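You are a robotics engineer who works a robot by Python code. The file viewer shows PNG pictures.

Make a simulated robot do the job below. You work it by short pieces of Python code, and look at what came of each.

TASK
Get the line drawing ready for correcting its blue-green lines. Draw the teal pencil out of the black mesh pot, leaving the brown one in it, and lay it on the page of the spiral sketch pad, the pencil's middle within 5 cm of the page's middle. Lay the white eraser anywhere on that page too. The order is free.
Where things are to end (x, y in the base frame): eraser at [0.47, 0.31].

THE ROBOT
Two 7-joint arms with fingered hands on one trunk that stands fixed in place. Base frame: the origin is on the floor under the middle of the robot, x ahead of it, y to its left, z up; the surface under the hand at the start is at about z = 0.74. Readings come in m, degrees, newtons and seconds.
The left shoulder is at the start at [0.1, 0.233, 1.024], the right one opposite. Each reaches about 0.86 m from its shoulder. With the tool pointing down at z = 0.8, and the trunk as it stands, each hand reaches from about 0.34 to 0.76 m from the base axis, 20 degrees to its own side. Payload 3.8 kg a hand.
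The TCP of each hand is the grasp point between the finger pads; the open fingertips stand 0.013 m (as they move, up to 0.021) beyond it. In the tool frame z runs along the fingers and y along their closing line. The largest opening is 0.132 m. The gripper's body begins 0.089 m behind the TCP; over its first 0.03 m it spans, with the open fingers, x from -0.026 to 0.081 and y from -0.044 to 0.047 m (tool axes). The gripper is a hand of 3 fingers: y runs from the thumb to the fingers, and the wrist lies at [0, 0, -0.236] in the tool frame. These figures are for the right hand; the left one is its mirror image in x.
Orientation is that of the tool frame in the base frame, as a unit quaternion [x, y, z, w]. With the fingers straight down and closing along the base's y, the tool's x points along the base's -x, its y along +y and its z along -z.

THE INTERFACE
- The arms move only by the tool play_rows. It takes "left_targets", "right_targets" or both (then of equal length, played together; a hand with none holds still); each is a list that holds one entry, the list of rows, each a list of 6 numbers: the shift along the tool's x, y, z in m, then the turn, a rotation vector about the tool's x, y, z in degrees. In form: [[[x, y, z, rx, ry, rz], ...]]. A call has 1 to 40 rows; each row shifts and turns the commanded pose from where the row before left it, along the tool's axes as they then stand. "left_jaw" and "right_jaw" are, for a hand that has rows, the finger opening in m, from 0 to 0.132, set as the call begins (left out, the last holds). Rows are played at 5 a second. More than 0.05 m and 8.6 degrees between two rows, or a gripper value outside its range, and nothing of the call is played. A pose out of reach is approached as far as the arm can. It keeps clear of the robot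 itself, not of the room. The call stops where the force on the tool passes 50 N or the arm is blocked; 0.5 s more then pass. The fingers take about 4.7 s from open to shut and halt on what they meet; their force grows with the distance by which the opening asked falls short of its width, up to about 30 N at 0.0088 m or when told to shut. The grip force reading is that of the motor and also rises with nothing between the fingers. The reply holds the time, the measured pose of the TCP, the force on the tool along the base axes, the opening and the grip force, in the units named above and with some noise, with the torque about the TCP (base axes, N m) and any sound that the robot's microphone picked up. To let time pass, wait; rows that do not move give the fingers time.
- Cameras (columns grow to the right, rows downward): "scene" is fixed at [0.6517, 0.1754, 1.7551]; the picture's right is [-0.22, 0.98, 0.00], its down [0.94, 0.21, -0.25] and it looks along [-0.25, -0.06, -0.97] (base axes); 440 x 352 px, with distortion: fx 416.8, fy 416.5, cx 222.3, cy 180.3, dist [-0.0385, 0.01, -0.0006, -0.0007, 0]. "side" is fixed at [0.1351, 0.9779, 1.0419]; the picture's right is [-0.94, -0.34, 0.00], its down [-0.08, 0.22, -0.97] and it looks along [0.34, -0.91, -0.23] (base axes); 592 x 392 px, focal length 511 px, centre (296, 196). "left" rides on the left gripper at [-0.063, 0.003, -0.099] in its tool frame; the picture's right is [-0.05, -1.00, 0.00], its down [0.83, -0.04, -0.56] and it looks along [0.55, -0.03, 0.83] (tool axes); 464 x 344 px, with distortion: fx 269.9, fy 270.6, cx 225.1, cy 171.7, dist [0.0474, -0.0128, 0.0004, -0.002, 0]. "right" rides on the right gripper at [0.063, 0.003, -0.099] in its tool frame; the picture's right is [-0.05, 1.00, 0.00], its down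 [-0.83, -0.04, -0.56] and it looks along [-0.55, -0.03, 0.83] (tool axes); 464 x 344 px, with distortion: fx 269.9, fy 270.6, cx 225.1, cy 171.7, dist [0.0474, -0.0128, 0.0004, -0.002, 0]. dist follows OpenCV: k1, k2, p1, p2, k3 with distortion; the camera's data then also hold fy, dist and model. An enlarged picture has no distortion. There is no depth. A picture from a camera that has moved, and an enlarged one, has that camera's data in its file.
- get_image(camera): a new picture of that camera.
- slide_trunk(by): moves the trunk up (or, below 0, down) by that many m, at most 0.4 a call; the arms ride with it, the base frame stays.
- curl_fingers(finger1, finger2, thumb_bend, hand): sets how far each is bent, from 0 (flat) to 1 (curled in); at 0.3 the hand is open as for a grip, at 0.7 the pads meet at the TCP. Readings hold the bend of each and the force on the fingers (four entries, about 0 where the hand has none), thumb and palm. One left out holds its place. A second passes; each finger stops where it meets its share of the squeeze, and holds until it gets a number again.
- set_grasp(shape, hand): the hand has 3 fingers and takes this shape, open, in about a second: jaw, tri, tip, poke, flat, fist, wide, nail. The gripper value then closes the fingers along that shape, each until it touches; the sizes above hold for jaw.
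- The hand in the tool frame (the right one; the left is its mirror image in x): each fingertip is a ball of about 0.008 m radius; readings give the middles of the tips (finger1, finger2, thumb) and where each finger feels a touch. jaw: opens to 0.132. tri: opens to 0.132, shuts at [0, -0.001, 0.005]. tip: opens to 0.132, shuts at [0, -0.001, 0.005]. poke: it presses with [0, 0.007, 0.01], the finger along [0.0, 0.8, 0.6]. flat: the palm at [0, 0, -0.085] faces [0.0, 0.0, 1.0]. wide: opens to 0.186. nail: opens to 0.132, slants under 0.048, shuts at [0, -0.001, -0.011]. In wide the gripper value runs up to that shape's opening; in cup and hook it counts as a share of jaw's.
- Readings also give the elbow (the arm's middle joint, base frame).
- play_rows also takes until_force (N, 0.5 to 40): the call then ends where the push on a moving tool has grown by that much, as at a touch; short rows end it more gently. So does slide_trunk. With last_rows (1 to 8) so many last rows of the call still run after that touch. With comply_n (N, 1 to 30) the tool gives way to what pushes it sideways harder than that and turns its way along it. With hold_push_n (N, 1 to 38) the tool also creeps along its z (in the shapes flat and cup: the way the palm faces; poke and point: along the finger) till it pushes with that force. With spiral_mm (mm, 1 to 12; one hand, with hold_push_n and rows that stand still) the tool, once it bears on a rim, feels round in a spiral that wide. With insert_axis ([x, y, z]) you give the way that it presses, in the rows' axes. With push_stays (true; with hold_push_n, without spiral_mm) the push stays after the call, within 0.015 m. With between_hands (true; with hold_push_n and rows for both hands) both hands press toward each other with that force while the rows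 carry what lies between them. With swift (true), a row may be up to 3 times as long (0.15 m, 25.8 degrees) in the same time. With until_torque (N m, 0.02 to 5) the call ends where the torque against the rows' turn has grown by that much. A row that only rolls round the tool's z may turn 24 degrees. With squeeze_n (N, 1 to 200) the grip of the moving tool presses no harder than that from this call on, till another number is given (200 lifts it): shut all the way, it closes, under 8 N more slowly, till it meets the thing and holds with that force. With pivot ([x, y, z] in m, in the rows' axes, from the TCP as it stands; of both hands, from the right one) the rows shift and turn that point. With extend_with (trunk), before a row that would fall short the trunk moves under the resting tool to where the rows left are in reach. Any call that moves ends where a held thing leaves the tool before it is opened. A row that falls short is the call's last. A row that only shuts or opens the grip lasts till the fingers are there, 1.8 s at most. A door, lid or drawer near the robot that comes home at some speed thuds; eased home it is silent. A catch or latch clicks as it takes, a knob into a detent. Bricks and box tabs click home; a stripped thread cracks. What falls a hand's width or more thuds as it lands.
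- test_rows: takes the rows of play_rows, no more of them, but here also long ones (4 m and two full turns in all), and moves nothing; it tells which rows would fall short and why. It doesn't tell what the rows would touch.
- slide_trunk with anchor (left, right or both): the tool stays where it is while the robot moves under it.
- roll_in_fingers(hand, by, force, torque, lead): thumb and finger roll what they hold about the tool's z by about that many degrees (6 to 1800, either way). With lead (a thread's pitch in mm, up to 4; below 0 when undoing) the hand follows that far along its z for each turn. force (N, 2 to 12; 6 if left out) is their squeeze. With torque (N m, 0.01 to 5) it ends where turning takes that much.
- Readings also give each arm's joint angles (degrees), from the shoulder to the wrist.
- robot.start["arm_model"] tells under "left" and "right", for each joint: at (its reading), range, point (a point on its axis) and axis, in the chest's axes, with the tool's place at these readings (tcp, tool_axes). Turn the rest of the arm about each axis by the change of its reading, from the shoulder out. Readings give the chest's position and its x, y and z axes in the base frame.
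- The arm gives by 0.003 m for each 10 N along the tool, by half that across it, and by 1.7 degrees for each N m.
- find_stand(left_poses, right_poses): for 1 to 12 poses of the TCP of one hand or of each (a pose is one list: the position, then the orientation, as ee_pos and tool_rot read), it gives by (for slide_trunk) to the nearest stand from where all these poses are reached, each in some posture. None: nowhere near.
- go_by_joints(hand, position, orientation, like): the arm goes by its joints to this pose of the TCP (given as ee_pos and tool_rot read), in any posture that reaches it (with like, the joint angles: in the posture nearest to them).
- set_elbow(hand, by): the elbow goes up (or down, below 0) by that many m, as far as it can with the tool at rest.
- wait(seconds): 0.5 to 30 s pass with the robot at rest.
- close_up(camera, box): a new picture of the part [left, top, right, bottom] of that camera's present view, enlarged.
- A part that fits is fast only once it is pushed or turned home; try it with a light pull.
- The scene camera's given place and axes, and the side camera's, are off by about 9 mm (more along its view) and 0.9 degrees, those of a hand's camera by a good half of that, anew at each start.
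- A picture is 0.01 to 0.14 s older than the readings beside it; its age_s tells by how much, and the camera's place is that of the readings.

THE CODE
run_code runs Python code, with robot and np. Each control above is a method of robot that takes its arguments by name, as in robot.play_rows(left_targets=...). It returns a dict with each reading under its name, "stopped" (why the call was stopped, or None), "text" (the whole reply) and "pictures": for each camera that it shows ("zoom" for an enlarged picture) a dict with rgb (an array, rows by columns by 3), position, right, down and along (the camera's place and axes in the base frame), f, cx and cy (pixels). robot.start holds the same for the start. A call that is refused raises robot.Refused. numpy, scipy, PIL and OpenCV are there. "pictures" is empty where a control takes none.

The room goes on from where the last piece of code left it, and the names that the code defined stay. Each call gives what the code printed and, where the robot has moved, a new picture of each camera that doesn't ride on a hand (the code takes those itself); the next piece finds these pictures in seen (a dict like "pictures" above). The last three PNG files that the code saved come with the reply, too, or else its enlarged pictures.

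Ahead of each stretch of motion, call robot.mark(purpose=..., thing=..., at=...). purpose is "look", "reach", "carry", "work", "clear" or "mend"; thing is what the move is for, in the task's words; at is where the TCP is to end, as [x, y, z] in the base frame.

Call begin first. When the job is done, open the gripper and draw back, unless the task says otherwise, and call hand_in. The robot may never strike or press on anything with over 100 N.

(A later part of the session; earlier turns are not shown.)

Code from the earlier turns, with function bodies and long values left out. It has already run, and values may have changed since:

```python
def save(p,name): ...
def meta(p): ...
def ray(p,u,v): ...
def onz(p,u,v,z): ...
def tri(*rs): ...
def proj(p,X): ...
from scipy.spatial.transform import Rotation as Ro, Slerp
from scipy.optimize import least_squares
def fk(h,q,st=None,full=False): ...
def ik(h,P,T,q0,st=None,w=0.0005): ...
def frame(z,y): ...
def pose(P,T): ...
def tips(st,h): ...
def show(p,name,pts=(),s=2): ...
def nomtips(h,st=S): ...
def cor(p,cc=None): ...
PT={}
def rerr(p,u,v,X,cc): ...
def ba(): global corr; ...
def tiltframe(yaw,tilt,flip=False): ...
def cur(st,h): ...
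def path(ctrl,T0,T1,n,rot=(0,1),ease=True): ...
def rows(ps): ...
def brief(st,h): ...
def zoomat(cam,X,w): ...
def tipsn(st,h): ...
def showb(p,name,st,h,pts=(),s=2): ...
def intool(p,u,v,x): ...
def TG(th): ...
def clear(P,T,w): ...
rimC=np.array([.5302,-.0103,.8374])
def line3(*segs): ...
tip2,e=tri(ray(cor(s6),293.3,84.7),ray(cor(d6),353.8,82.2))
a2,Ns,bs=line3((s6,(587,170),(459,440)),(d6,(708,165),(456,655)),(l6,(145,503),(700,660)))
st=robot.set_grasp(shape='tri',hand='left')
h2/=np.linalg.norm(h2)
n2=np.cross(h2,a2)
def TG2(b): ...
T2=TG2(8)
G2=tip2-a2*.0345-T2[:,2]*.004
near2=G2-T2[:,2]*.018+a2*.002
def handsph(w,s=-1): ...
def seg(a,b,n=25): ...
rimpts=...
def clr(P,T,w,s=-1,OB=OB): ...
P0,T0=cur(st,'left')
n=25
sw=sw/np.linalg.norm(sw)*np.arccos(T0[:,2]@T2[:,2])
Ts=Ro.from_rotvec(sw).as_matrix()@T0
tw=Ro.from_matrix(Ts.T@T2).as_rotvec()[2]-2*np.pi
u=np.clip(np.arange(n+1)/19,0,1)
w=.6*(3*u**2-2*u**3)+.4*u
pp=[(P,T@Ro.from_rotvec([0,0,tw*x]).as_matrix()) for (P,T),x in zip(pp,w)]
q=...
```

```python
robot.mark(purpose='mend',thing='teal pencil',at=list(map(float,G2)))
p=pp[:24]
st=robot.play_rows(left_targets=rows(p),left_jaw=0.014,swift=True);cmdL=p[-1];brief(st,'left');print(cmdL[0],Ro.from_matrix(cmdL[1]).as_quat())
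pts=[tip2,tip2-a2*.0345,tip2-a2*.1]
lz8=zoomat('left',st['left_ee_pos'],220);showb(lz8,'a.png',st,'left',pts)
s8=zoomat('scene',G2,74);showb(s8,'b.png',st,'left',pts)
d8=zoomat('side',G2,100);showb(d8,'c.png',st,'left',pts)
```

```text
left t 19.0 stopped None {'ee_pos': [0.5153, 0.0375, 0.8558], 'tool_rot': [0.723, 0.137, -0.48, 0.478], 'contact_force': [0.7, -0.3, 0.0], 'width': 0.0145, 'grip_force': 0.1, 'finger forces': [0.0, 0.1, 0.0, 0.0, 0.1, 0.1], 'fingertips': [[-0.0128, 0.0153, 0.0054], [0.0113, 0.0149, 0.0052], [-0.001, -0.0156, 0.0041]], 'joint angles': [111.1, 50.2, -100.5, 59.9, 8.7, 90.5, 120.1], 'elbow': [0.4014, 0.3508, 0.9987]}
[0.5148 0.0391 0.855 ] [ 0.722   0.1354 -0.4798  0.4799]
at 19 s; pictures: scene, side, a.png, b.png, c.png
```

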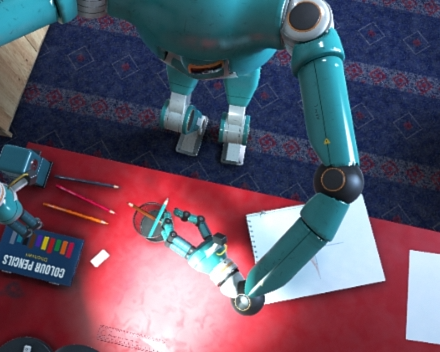

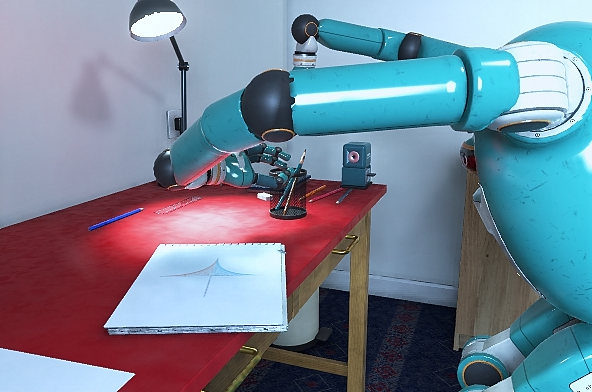

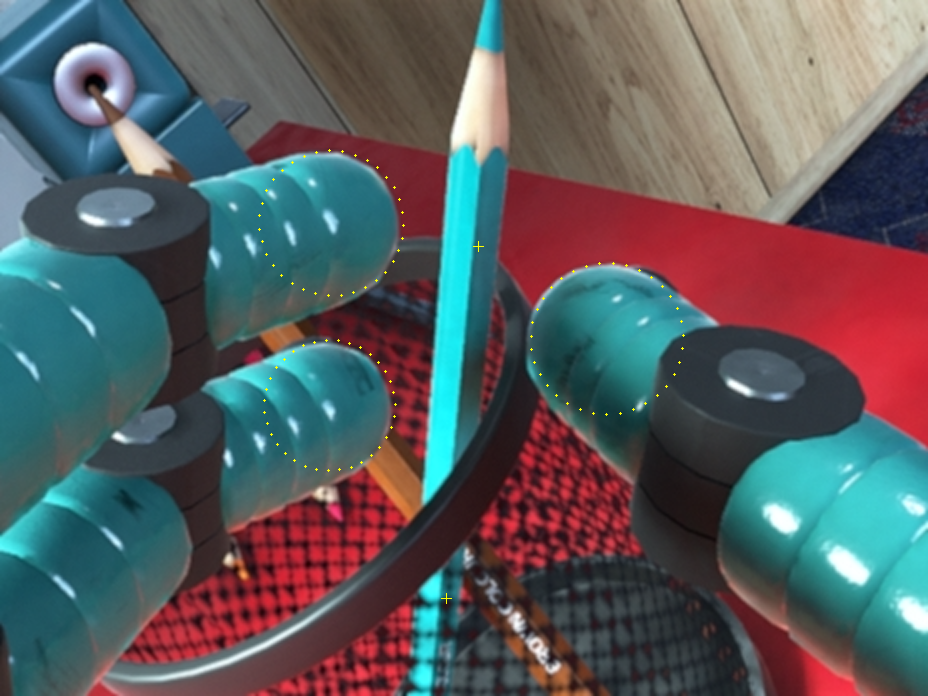

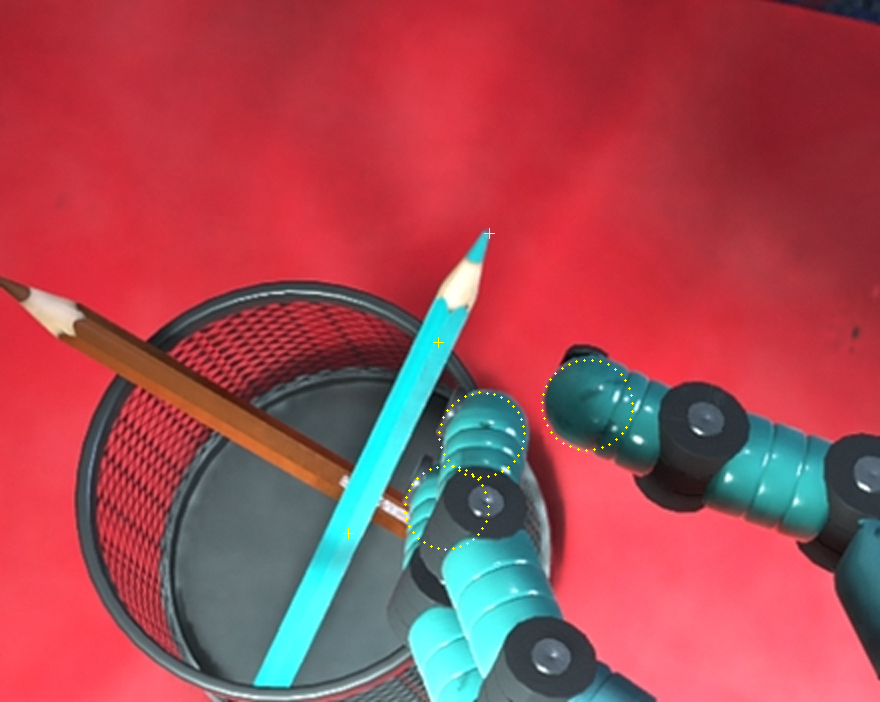

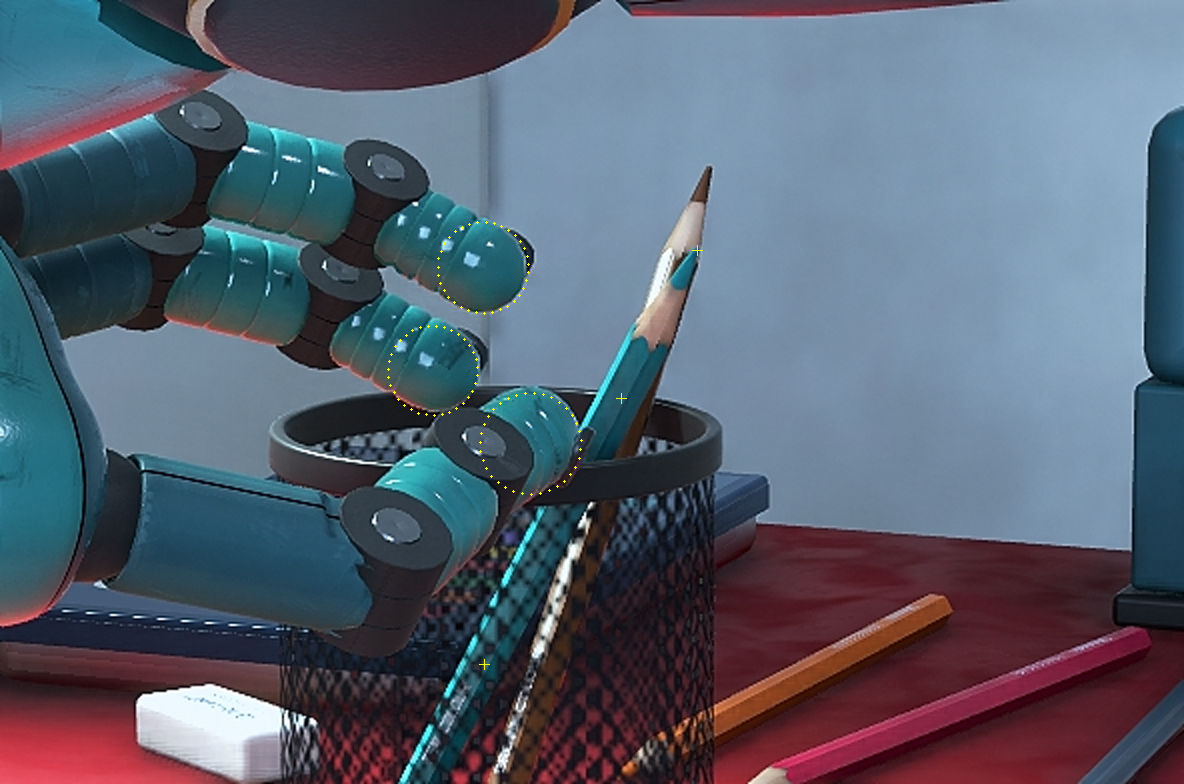

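```python
def tr2(*o): return tri(*[ray(cor(p),u/2-.25,v/2-.25) for p,u,v in o])
f1,e1=tr2((s8,484,433),(d8,484,267),(lz8,327,224));f2,e2=tr2((s8,447,505),(d8,434,367),(lz8,327,407));th,e3=tr2((s8,590,403),(d8,531,440),(lz8,603,340))
M=((f1+f2)/2+th)/2;print(e1,e2,e3,[T2.T@(x-M) for x in(f1,f2,th)],T2.T@(M-cmdL[0]))
a3,Ns,bs=line3((s8,(487,232),(275,680)),(d8,(696,252),(415,780)),(lz8,(478,160),(440,480)));print(a3,Ns@a3,T2.T@a3)
X=np.linalg.lstsq(np.r_[Ns,[a3]],np.r_[bs,a3@tip2-.0355],rcond=None)[0];print(X,Ns@X-bs,T2.T@(X-M))
for s_ in (.0345,.0355,.037): print(s_,clear(X-a3*(s_-.0355)-T2[:,2]*.0045,T2,.005))
```

```text
[0.0004, 0.0002, 0.0005] [0.0003, 0.0003, 0.0005] [0.0004, 0.0003, 0.0005] [array([-0.0118,  0.0157,  0.0006]), array([0.0121, 0.0158, 0.0007]), array([-0.0002, -0.0157, -0.0007])] [-0.0003  0.0011  0.0053]
[-0.5182  0.2731  0.8105] [-0.0055 -0.0061  0.007 ] [-0.9998 -0.0209  0.0028]
[0.4985 0.011  0.8491] [ 0.0002  0.0002 -0.0003] [ 0.0044 -0.001   0.0275]
0.0345 [ 9.5 24.8  1.2 44. ]
0.0355 [ 9.6 24.   0.2 43.2]
0.037 [ 9.8 22.9 -1.2 42. ]
at 19 s; pictures: none, as the robot has not moved
```

```python
tg=cmdL[0]+T2@np.array([.0032,-.0005,.0277])
p=path([cmdL[0],tg],T2,T2,6)
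st=robot.play_rows(left_targets=rows(p));cmdL=p[-1];brief(st,'left');print(cmdL[0])
def fixed(cam,box):
    p=robot.close_up(camera=cam,box=box)['pictures']['zoom'];p['cam']=cam;return p
LB=[110,70,360,256]
lz9=fixed('left',LB);showb(lz9,'a.png',st,'left',pts)
s9=zoomat('scene',G2,74);showb(s9,'b.png',st,'left',pts)
d9=zoomat('side',G2,100);showb(d9,'c.png',st,'left',pts)
```

```text
left t 20.5 stopped None {'ee_pos': [0.5007, 0.0145, 0.8502], 'tool_rot': [0.723, 0.137, -0.479, 0.478], 'contact_force': [-0.8, -0.8, 0.9], 'width': 0.0145, 'grip_force': 0.0, 'finger forces': [0.1, 0.0, 0.0, 0.0, 0.0, 0.0], 'fingertips': [[-0.0128, 0.0153, 0.0054], [0.0113, 0.0149, 0.0052], [-0.001, -0.0156, 0.0041]], 'joint angles': [111.1, 50.1, -100.1, 65.2, 8.5, 85.1, 119.6], 'elbow': [0.4012, 0.3508, 0.9965]}
[0.5005 0.0157 0.8499]
at 21 s; pictures: scene, side, a.png, b.png, c.png
```

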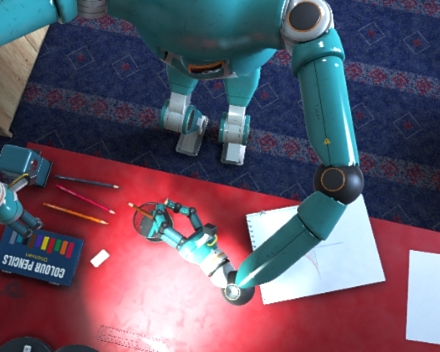

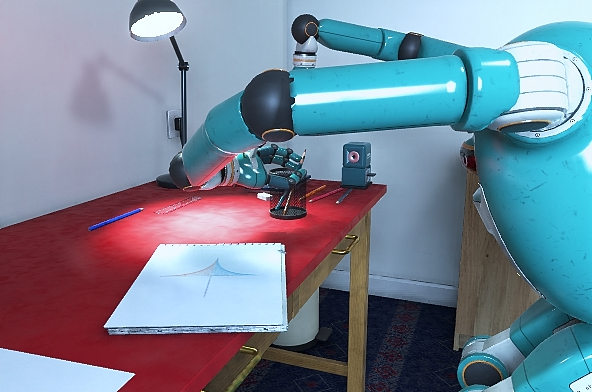

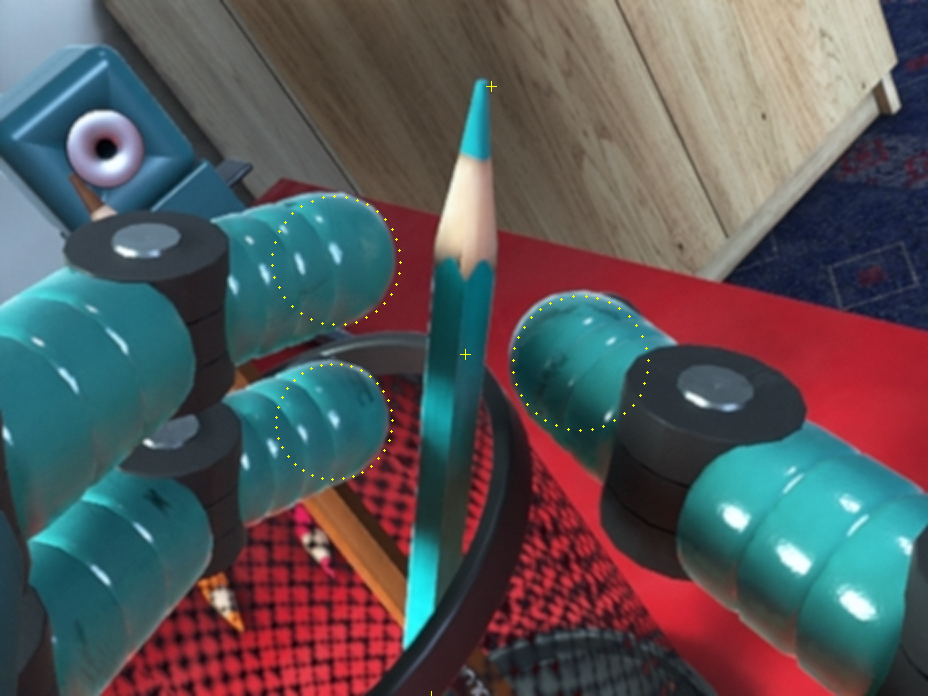

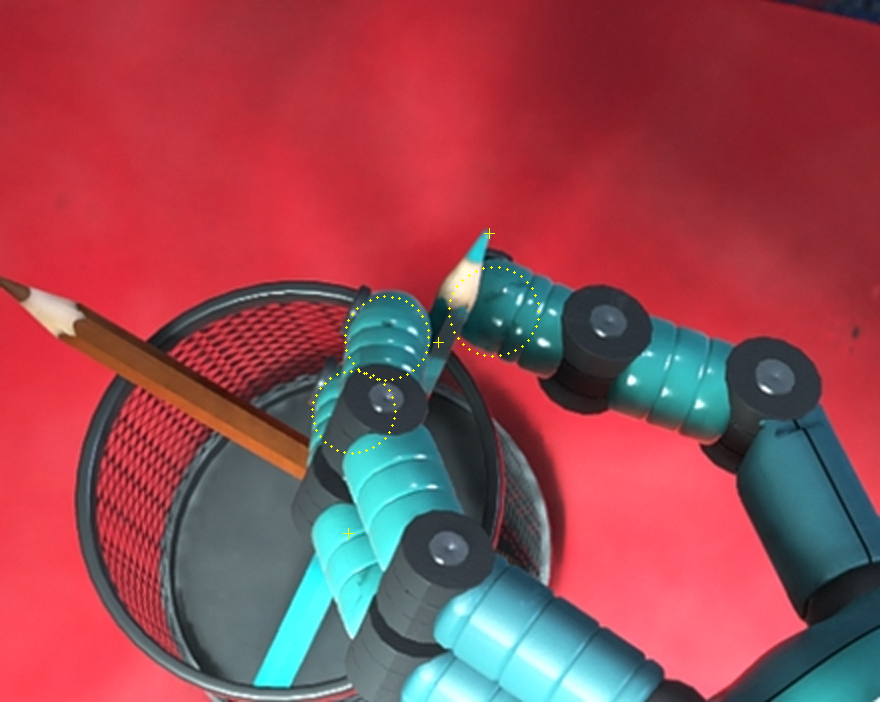

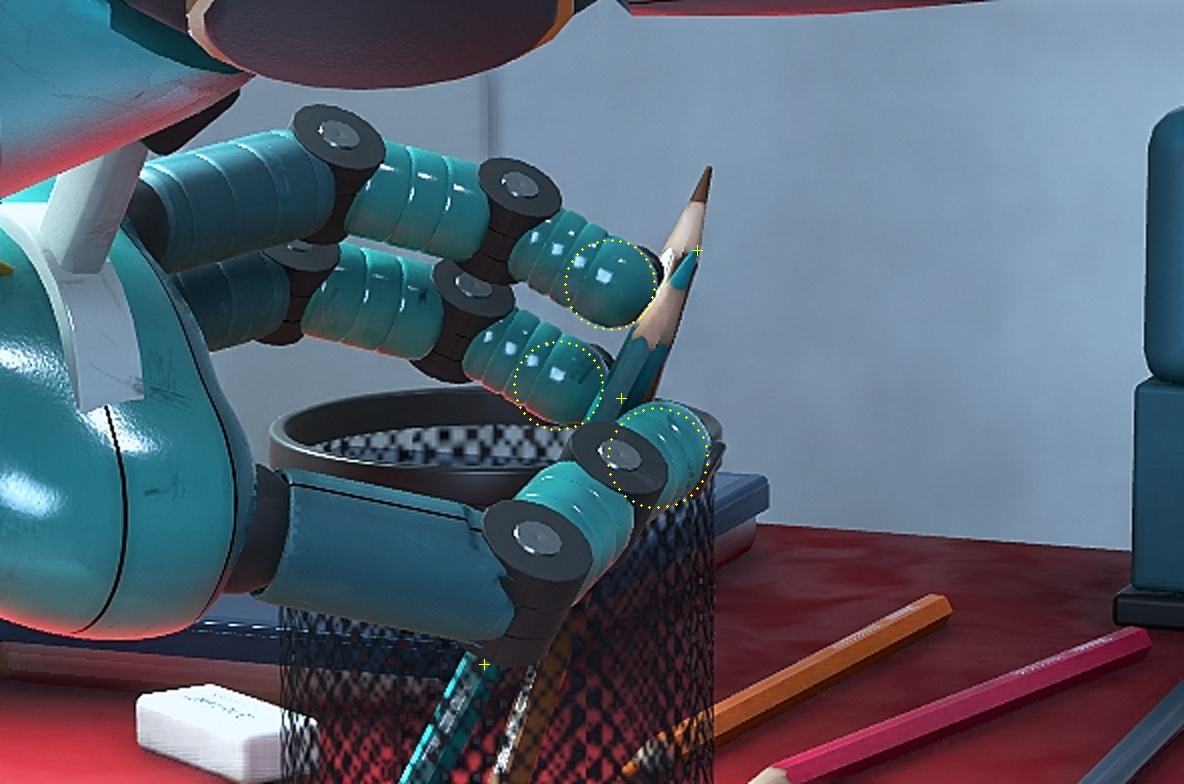

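```python
def ring(r,z,c=rimC): return [np.array([c[0]+r*np.cos(a),c[1]+r*np.sin(a),z]) for a in np.arange(0,6.28,.2)]
Q=np.array([onz(cor(s9),u/2,v/2,.8365)[:2] for u,v in [(300,281),(76,490),(115,375),(200,302),(400,308),(110,612),(200,685),(270,700)]])
r=least_squares(lambda x:np.linalg.norm(Q-x[:2],axis=1)-x[2],[.53,-.01,.04]);print(r.x,r.fun)
rc=np.r_[r.x[:2],.8374];Ro_=r.x[2]
lz=fixed('left',[180,120,300,209]);show(cor(lz),'a.png',ring(Ro_,.837,rc)+[tip2-a3*s_ for s_ in(.02,.025,.03,.035)])
show(cor(d8),'b.png',ring(Ro_,.837,rc)+[tip2-a3*s_ for s_ in(.02,.025)])
f1,e1=tr2((s9,387,332),(d9,612,283),(lz9,332,257));f2,e2=tr2((d9,561,381),(lz9,331,419));th,e3=tr2((s9,496,304),(d9,660,452),(lz9,579,360))
Tp=np.c_[-a3,T2[:,1],T2[:,2]]
print(e1,e2,e3,[Tp.T@(x-X)+[.0355,0,0] for x in(f1,f2,th)])
for dx in(0,.001,.002,.003,.004):
    o=[]
    for dy in(0,.002,.004,.005):
        Y=th+T2@[dx,dy,0];o.append(np.hypot(np.linalg.norm((Y-rc)[:2])-Ro_,Y[2]-.8374)-.0086)
    print(dx,np.array(o)*1000)
```

```text
[ 0.5294 -0.0112  0.0408] [-0.0001 -0.0001  0.0001  0.0002 -0.     -0.0001  0.      0.0001]
[0.0006, 0.0003, 0.0006] [0.0002, 0.0002] [0.0007, 0.0002, 0.0007] [array([0.0227, 0.0156, 0.0013]), array([0.047 , 0.016 , 0.0014]), array([ 0.0334, -0.0161, -0.0001])]
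0 [3.6833 2.6334 1.8641 1.6054]
0.001 [2.8881 1.7582 0.9186 0.6336]
0.002 [ 2.1267  0.9069 -0.0151 -0.3321]
0.003 [ 1.4068  0.0868 -0.9329 -1.2894]
0.004 [ 0.738  -0.6925 -1.8283 -2.2345]
at 21 s; pictures: a.png, b.png
```

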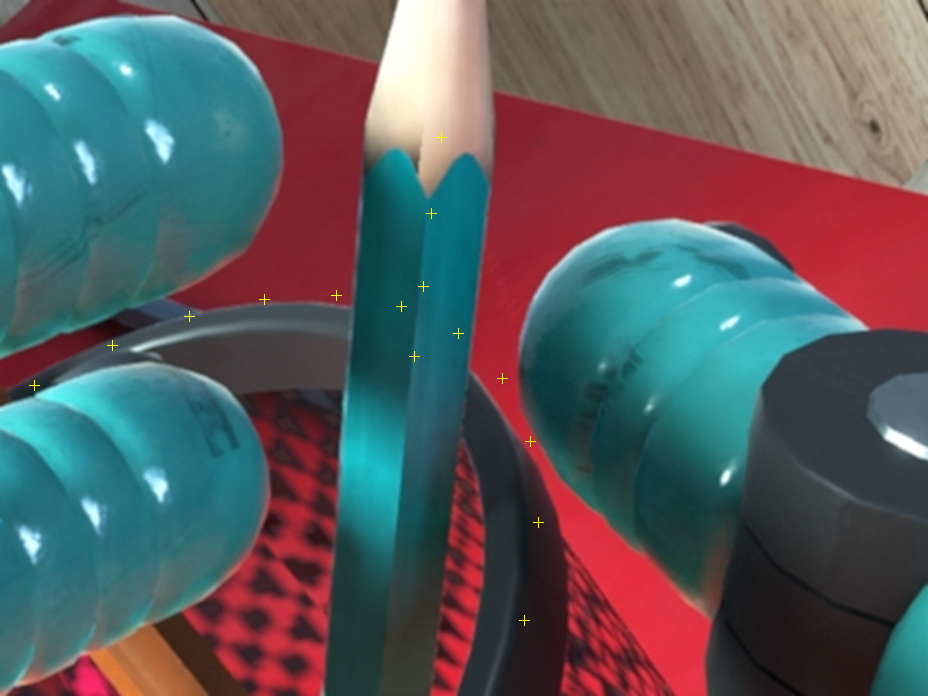

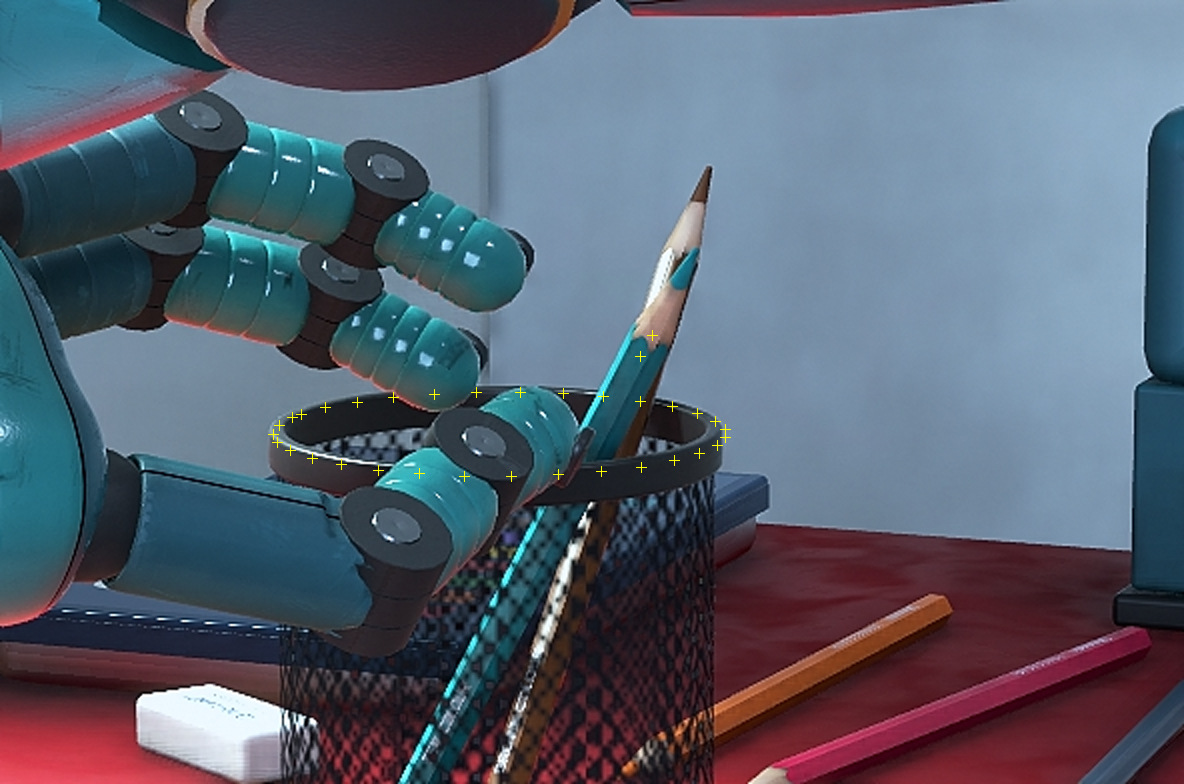

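```python
r=[[.0015,0,-.0004,0,0,0]]+[[0]*6]*4
st=robot.play_rows(left_targets=[r],left_jaw=0.0,squeeze_n=4);cmdL=(cmdL[0]+T2@np.array(r[0][:3]),T2);brief(st,'left');print(st.get('left_touch'))
g0=fixed('left',LB);show(g0,'a.png')
if min(st['left_finger forces'][:2])>.4 and st['left_finger forces'][4]>1:
    robot.mark(purpose='carry',thing='teal pencil',at=[.455,.385,.76])
    p=path([cmdL[0],cmdL[0]+a3*.019+n2*.005],T2,T2,4)
    st=robot.play_rows(left_targets=rows(p));cmdL=p[-1];brief(st,'left');print(st.get('left_touch'))
    g1=fixed('left',LB);show(g1,'b.png')
    st=robot.wait(seconds=1.5);brief(st,'left');print(st.get('left_touch'))
    g2=fixed('left',LB);show(g2,'c.png')
```

```text
left t 21.8 stopped None {'ee_pos': [0.4996, 0.0153, 0.8487], 'tool_rot': [0.723, 0.137, -0.48, 0.478], 'contact_force': [0.2, 0.2, 0.3], 'width': 0.0004, 'grip_force': 3.5, 'finger forces': [1.9, 2.9, 0.0, 0.1, 4.7, 0.1], 'fingertips': [[-0.0123, 0.0095, 0.0058], [0.0121, 0.0084, 0.0063], [-0.0001, -0.0109, 0.0055]], 'joint angles': [110.9, 49.8, -100.1, 64.6, 8.5, 85.4, 119.5], 'elbow': [0.401, 0.347, 0.9977]}
[[-0.0114, 0.0033, 0.0043], [0.0122, 0.0036, 0.0055], [0.0006, -0.0042, 0.005]]
left t 22.8 stopped None {'ee_pos': [0.4965, 0.0178, 0.8668], 'tool_rot': [0.723, 0.137, -0.479, 0.478], 'contact_force': [-0.9, -0.1, 0.2], 'width': 0.0006, 'grip_force': 4.0, 'finger forces': [2.3, 2.7, 0.0, 0.0, 5.1, 0.0], 'fingertips': [[-0.0123, 0.0095, 0.0058], [0.0121, 0.0084, 0.0063], [-0.0001, -0.0109, 0.0055]], 'joint angles': [112.4, 52.5, -99.8, 68.6, 8.6, 84.1, 120.8], 'elbow': [0.399, 0.3595, 1.0082]}
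[[-0.0109, 0.0027, 0.0049], [0.0108, 0.0027, 0.0055], [-0.0001, -0.0041, 0.0049]]
left t 24.3 stopped None {'ee_pos': [0.4964, 0.0176, 0.8666], 'tool_rot': [0.723, 0.137, -0.48, 0.478], 'contact_force': [0.0, 0.4, 0.0], 'width': 0.0006, 'grip_force': 4.2, 'finger forces': [2.4, 2.6, 0.1, 0.0, 5.1, 0.0], 'fingertips': [[-0.0123, 0.0095, 0.0058], [0.0121, 0.0084, 0.0063], [-0.0001, -0.0109, 0.0055]], 'joint angles': [112.4, 52.5, -99.8, 68.5, 8.6, 84.1, 120.8], 'elbow': [0.399, 0.3595, 1.0082]}
[[-0.0121, 0.0028, 0.0049], [0.0118, 0.0036, 0.0059], [-0.0005, -0.0041, 0.0051]]
at 24 s; pictures: scene, side, a.png, b.png, c.png
```

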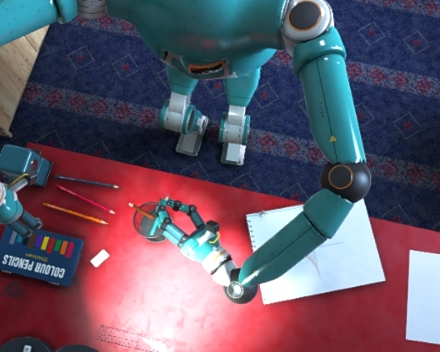

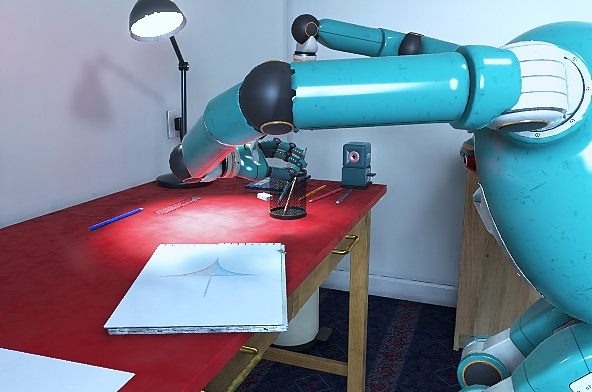

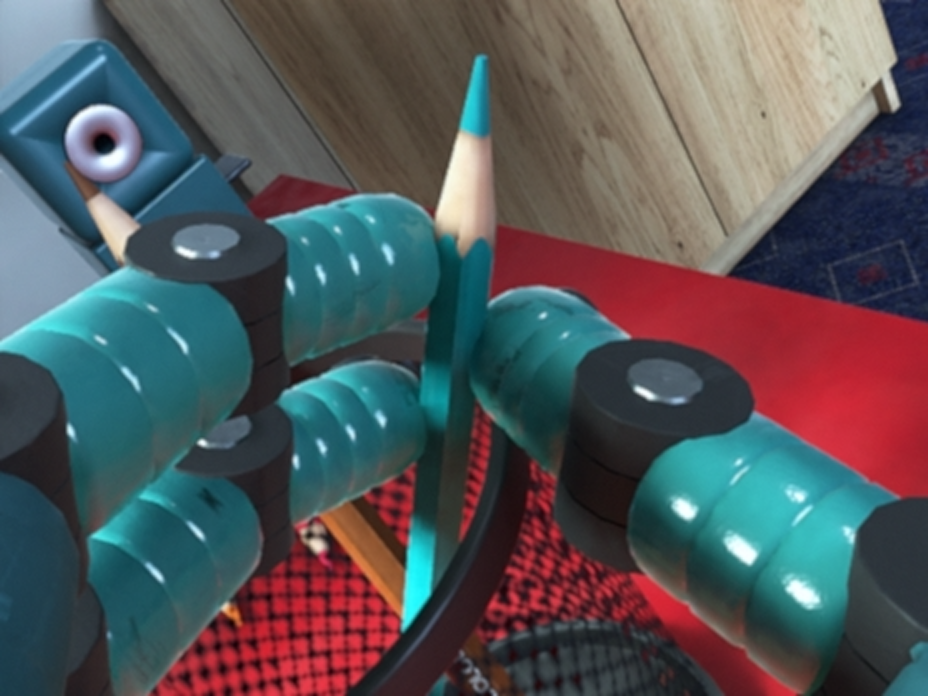

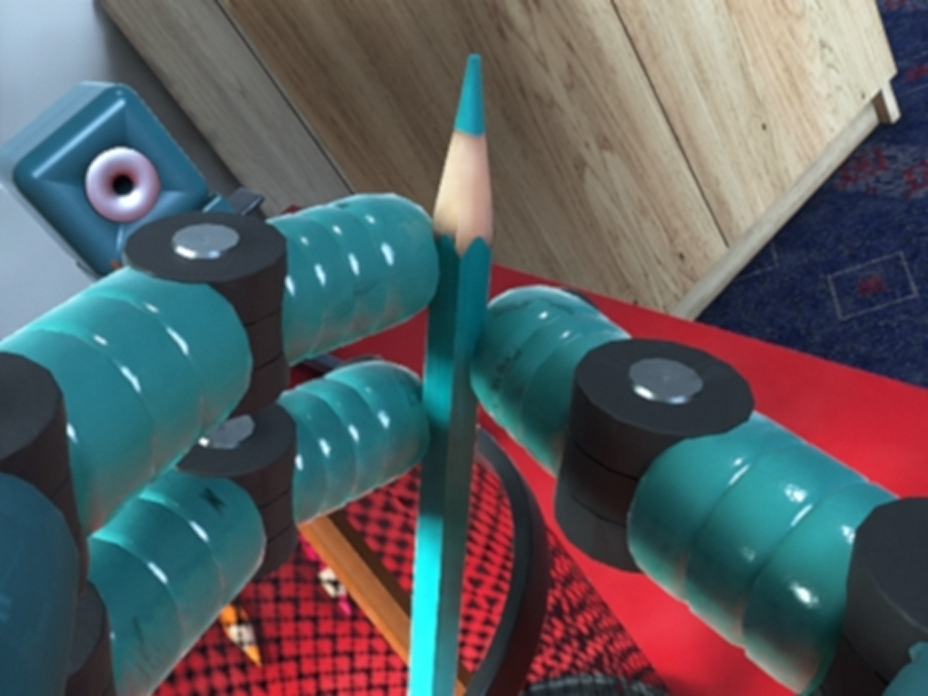

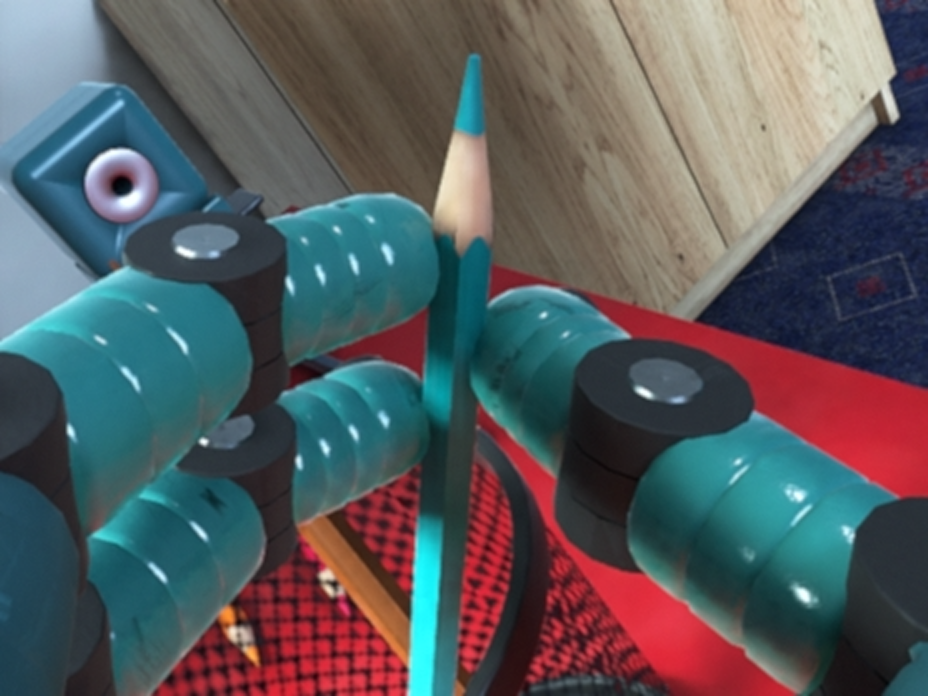

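```python
pc=np.mean([PT['pad%d'%i] for i in(1,2,3,4)],axis=0);print(pc)
xd=np.array([.885,-.466,0]);TL=frame([0,0,-1],np.cross([0,0,-1],xd));print(TL)
PL=np.r_[(pc+[.003,.004,0]-xd*.046)[:2],.79]
P0=cmdL[0];n=36
p=path([P0,P0+[-.022,.016,.11],[.48,.12,.985],[.48,.37,.93],PL],T2,TL,n,rot=(.42,.93))
q=np.array(st['left_joint angles'])
for i,(P,T) in enumerate(p):
    q,e,_=ik('left',P,T,q,st);B=P+T@[.127,-.002,.005]
    pen=seg(P+T@[0,0,.005],B,40)
    print(i,P,q.round(0),round(e,4),'end',B,'rim',round(np.linalg.norm(pen[:,None]-rimpts[None],axis=2).min(),3))
print(np.linalg.norm(np.array(rows(p)[0])[:,3:],axis=1).max(),robot.test_rows(left_targets=rows(p+[(PL-[0,0,.03],TL)]))['text'])
```

```text
[0.4986 0.3761 0.7501]
[[ 0.8848 -0.4659  0.    ]
 [-0.4659 -0.8848  0.    ]
 [ 0.      0.     -1.    ]]
0 [0.4953 0.0189 0.8669] [ 112.   52. -100.   68.    9.   84.  121.] 0.0 end [ 0.555  -0.0179  0.7609] rim 0.013
1 [0.4942 0.0197 0.8723] [ 113.   53. -100.   69.    9.   84.  121.] 0.0 end [ 0.554  -0.0171  0.7663] rim 0.015
2 [0.4928 0.0208 0.8792] [ 113.   54. -100.   70.    9.   84.  122.] 0.0 end [ 0.5526 -0.016   0.7732] rim 0.017
3 [0.4912 0.0223 0.8877] [114.  55. -99.  72.   9.  83. 122.] 0.0 end [ 0.5509 -0.0145  0.7817] rim 0.019
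4 [0.4892 0.0243 0.8975] [115.  56. -99.  73.   9.  83. 123.] 0.0 end [ 0.549  -0.0125  0.7915] rim 0.023
5 [0.4871 0.0268 0.9087] [116.  57. -99.  75.  10.  83. 124.] 0.0 end [ 0.5469 -0.0099  0.8027] rim 0.025
6 [0.4848 0.0301 0.921 ] [117.  59. -99.  76.  10.  83. 125.] 0.0 end [ 0.5445 -0.0066  0.815 ] rim 0.026
7 [0.4824 0.0345 0.9342] [118.  60. -99.  78.  10.  83. 126.] 0.0 end [ 0.5421 -0.0023  0.8282] rim 0.028
8 [0.48   0.0403 0.9481] [120.  62. -99.  79.  10.  83. 127.] 0.0 end [0.5398 0.0036 0.8421] rim 0.025
9 [0.4778 0.0484 0.9619] [121.  64. -99.  80.  10.  84. 128.] 0.0 end [0.5376 0.0117 0.8559] rim 0.026
10 [0.4764 0.0602 0.9742] [122.  66. -98.  81.  11.  85. 129.] 0.0 end [0.5361 0.0234 0.8682] rim 0.032
11 [0.4766 0.0765 0.9809] [122.  68. -98.  80.  10.  87. 130.] 0.0 end [0.5363 0.0398 0.8749] rim 0.039
12 [0.4777 0.0951 0.9814] [122.  69. -99.  79.  10.  89. 130.] 0.0 end [0.5375 0.0583 0.8754] rim 0.047
13 [0.4785 0.1142 0.9802] [121.  71. -99.  78.  10.  92. 129.] 0.0 end [0.5382 0.0775 0.8742] rim 0.06
14 [0.479  0.1338 0.978 ] [120.  72. -99.  77.   9.  95. 129.] 0.0 end [0.5388 0.097  0.872 ] rim 0.075
15 [0.4794 0.1537 0.9752] [ 120.   73. -100.   76.    9.   97.  128.] 0.0 end [0.5391 0.1169 0.8692] rim 0.092
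16 [0.4797 0.1738 0.9718] [ 119.   74. -100.   74.    8.  100.  127.] 0.0 end [0.5406 0.1375 0.8663] rim 0.111
17 [0.4798 0.194  0.9681] [ 121.   74. -100.   71.    2.  104.  125.] 0.0 end [0.5489 0.1604 0.8668] rim 0.134
18 [0.4799 0.2143 0.964 ] [ 123.   75. -100.   68.   -4.  107.  122.] 0.0 end [0.5569 0.1828 0.8679] rim 0.157
19 [0.48   0.2346 0.9598] [ 125.   75. -100.   67.  -10.  110.  119.] 0.0 end [0.5644 0.2044 0.8696] rim 0.179
20 [0.48   0.2546 0.9552] [ 126.   76. -100.   66.  -16.  111.  115.] 0.0 end [0.5712 0.225  0.8717] rim 0.201
21 [0.4797 0.2741 0.9491] [ 128.   78. -100.   67.  -23.  112.  111.] 0.0 end [0.577  0.2444 0.8729] rim 0.221
22 [0.4792 0.2926 0.9414] [ 129.   79. -100.   69.  -29.  111.  107.] 0.0 end [0.5818 0.2621 0.8728] rim 0.239
23 [0.4784 0.3099 0.9319] [ 131.   82. -100.   72.  -35.  109.  103.] 0.0 end [0.5854 0.2779 0.8712] rim 0.255
24 [0.4773 0.3256 0.921 ] [ 132.   84. -100.   76.  -41.  107.  100.] 0.0 end [0.5878 0.2916 0.8683] rim 0.268
25 [0.476  0.3397 0.9089] [ 132.   87. -100.   80.  -46.  103.   98.] 0.0 end [0.5892 0.3031 0.864 ] rim 0.279
26 [0.4745 0.3519 0.8959] [132.  90. -99.  85. -51. 100.  96.] 0.0 end [0.5895 0.3125 0.8586] rim 0.288
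27 [0.4729 0.3624 0.8825] [ 132.   92. -100.   90.  -56.   96.   95.] 0.0 end [0.5888 0.3197 0.8524] rim 0.295
28 [0.4713 0.3712 0.869 ] [ 132.   95. -100.   96.  -61.   92.   95.] 0.0 end [0.5874 0.3252 0.8456] rim 0.299
29 [0.4696 0.3785 0.8557] [ 132.   97. -100.  100.  -66.   89.   94.] 0.0 end [0.5854 0.329  0.8386] rim 0.303
30 [0.468  0.3845 0.8431] [ 131.  100. -100.  105.  -71.   85.   95.] 0.0 end [0.583  0.3316 0.8314] rim 0.305
31 [0.4664 0.3893 0.8312] [ 130.  102. -101.  109.  -76.   81.   95.] 0.0 end [0.5803 0.3331 0.8244] rim 0.306
32 [0.465  0.3932 0.8203] [ 129.  102. -102.  111.  -78.   79.   95.] 0.0 end [0.5783 0.3358 0.8153] rim 0.308
33 [0.4637 0.3962 0.8106] [ 128.  103. -102.  111.  -78.   78.   95.] 0.0 end [0.577  0.3388 0.8056] rim 0.311
34 [0.4626 0.3985 0.8022] [ 128.  103. -103.  111.  -79.   76.   95.] 0.0 end [0.5759 0.3411 0.7972] rim 0.313
35 [0.4616 0.4003 0.7953] [ 127.  103. -103.  111.  -79.   75.   95.] 0.0 end [0.5749 0.3429 0.7903] rim 0.315
36 [0.4609 0.4015 0.79  ] [ 126.  103. -104.  111.  -80.   74.   95.] 0.0 end [0.5742 0.3441 0.785 ] rim 0.316
7.061735252950447 every row is in reach
left fingertips at the last pose, as now bent (base frame): [[0.446, 0.399, 0.755], [0.467, 0.388, 0.755], [0.466, 0.411, 0.756]]
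at 24 s; pictures: scene, side
```

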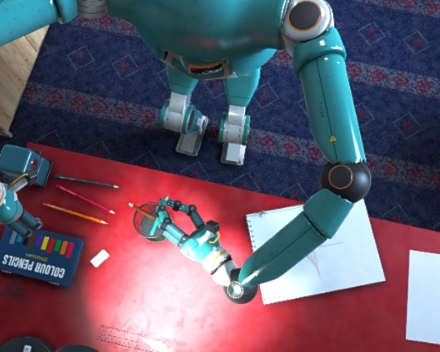

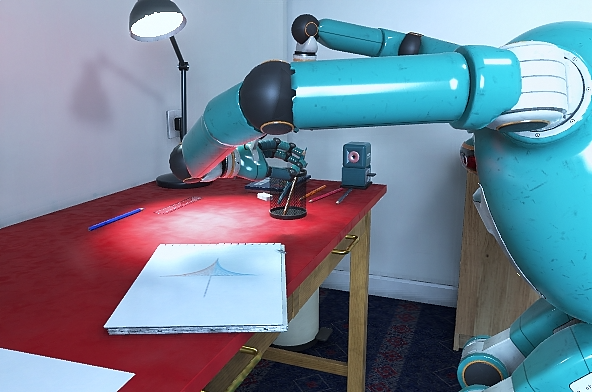

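```python
p=path([P0,P0+[-.022,.016,.11],[.48,.12,.98],[.475,.36,.905],PL],T2,TL,40,rot=(.38,.95))
txt=robot.test_rows(left_targets=rows(p))['text'];print(txt)
if txt.startswith('every'):
    robot.mark(purpose='carry',thing='teal pencil',at=[float(PL[0]),float(PL[1]),.765])
    st=robot.play_rows(left_targets=rows(p));cmdL=p[-1];brief(st,'left');print(st.get('left_touch'))
    g3=fixed('left',LB);show(g3,'a.png')
    P,R=cur(st,'left');pts=[P+R@[-.035,0,.005],P+R@[.127,-.002,.005]]
    s10=zoomat('scene',[.5,.2,.75],260);show(cor(s10),'b.png',pts)
    d10=zoomat('side',[.5,.37,.78],240);showb(d10,'c.png',st,'left',pts)
```

```text
every row is in reach
left fingertips at the last pose, as now bent (base frame): [[0.446, 0.399, 0.786], [0.467, 0.388, 0.786], [0.466, 0.411, 0.787]]
left t 32.7 stopped None {'ee_pos': [0.4591, 0.4007, 0.7917], 'tool_rot': [0.971, -0.241, 0.0, -0.002], 'contact_force': [-0.6, 0.2, 0.6], 'width': 0.0016, 'grip_force': 3.5, 'finger forces': [2.4, 2.7, 0.0, 0.0, 5.2, 0.0], 'fingertips': [[-0.0123, 0.0095, 0.0058], [0.0121, 0.0084, 0.0063], [0.0, -0.0113, 0.004]], 'joint angles': [123.6, 102.7, -101.0, 111.8, -80.3, 74.7, 95.0], 'elbow': [0.2021, 0.5294, 1.1019]}
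[[-0.0121, 0.003, 0.0062], [0.0112, 0.0026, 0.0059], [0.0002, -0.0039, 0.0049]]
at 33 s; pictures: scene, side, a.png, b.png, c.png
```

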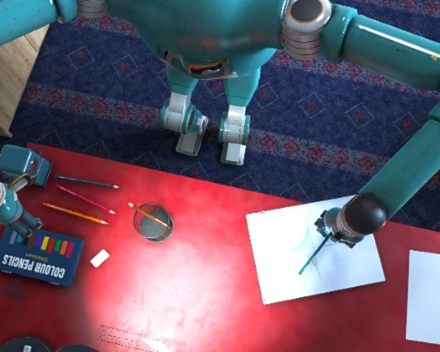

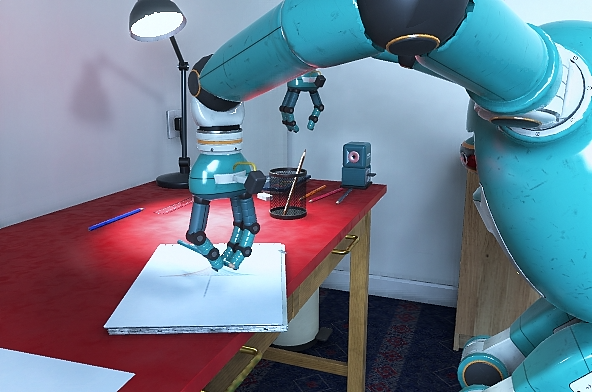

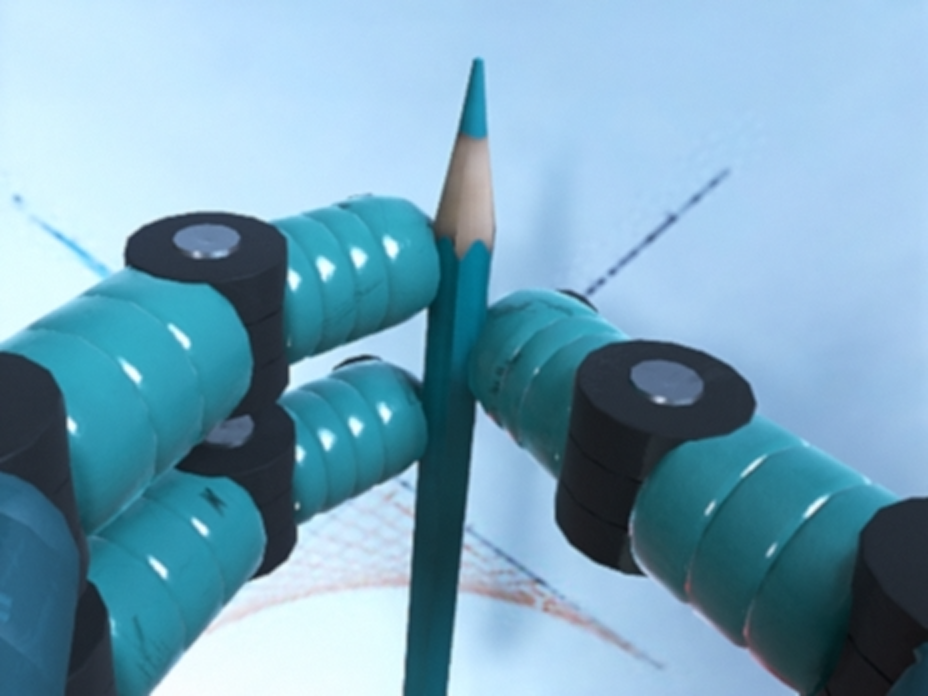

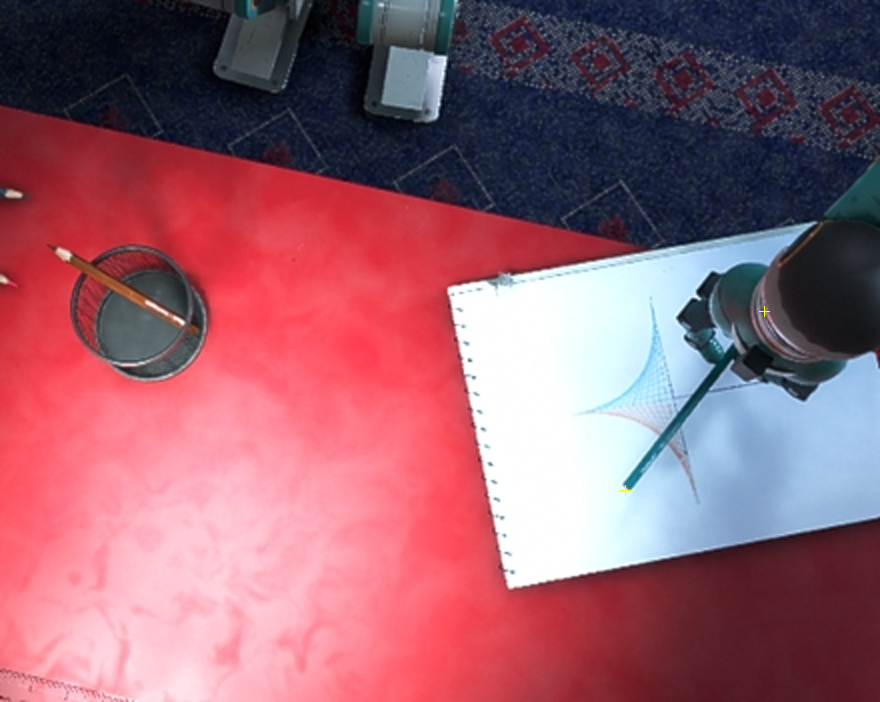

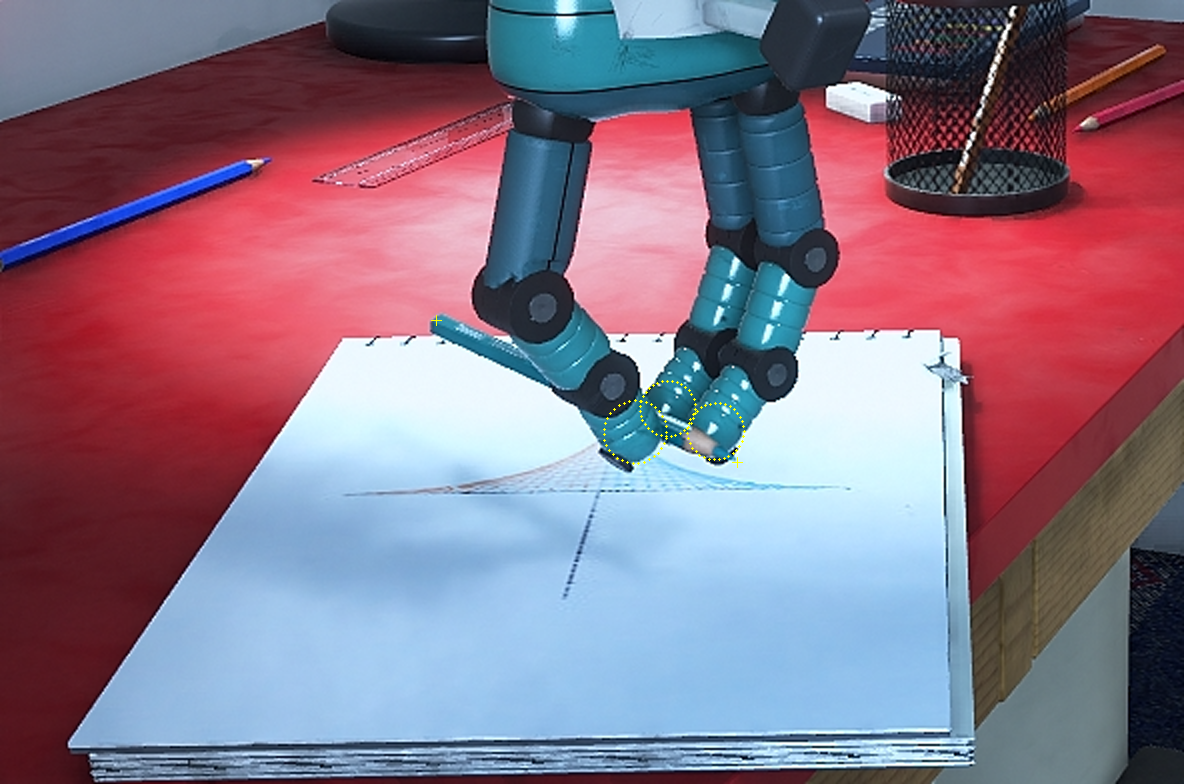

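```python
Tt=TL@Ro.from_rotvec([0,np.radians(-2.3),0]).as_matrix()
p=path([PL,PL-[0,0,.02]],TL,Tt,4,ease=False)+[(PL-[0,0,d],Tt) for d in(.022,.0235,.025,.026)]
st=robot.play_rows(left_targets=rows(p),until_force=2.5);cmdL=p[-1] if not st['stopped'] else cur(st,'left');brief(st,'left');print(st.get('left_touch'))
P,R=cur(st,'left');pts=[P+R@[-.035,0,.005],P+R@[.127,-.002,.005]];pts+=[np.r_[x[:2],.7502] for x in pts+tipsn(st,'left')]
d11=zoomat('side',[.49,.39,.765],110);show(cor(d11),'a.png',pts)
g4=fixed('left',LB);show(g4,'b.png')
```

```text
left t 34.6 stopped None {'ee_pos': [0.4614, 0.4015, 0.7663], 'tool_rot': [0.971, -0.24, -0.018, -0.008], 'contact_force': [0.0, 0.1, 0.4], 'width': 0.0016, 'grip_force': 4.0, 'finger forces': [2.5, 2.7, 0.1, 0.1, 5.1, 0.0], 'fingertips': [[-0.0123, 0.0095, 0.0058], [0.0121, 0.0084, 0.0063], [0.0, -0.0113, 0.004]], 'joint angles': [127.4, 99.6, -109.3, 110.1, -80.9, 72.0, 95.5], 'elbow': [0.2185, 0.5244, 1.1]}
[[-0.0111, 0.003, 0.0045], [0.0109, 0.0036, 0.0061], [-0.0008, -0.0036, 0.0046]]
at 35 s; pictures: scene, side, a.png, b.png
```

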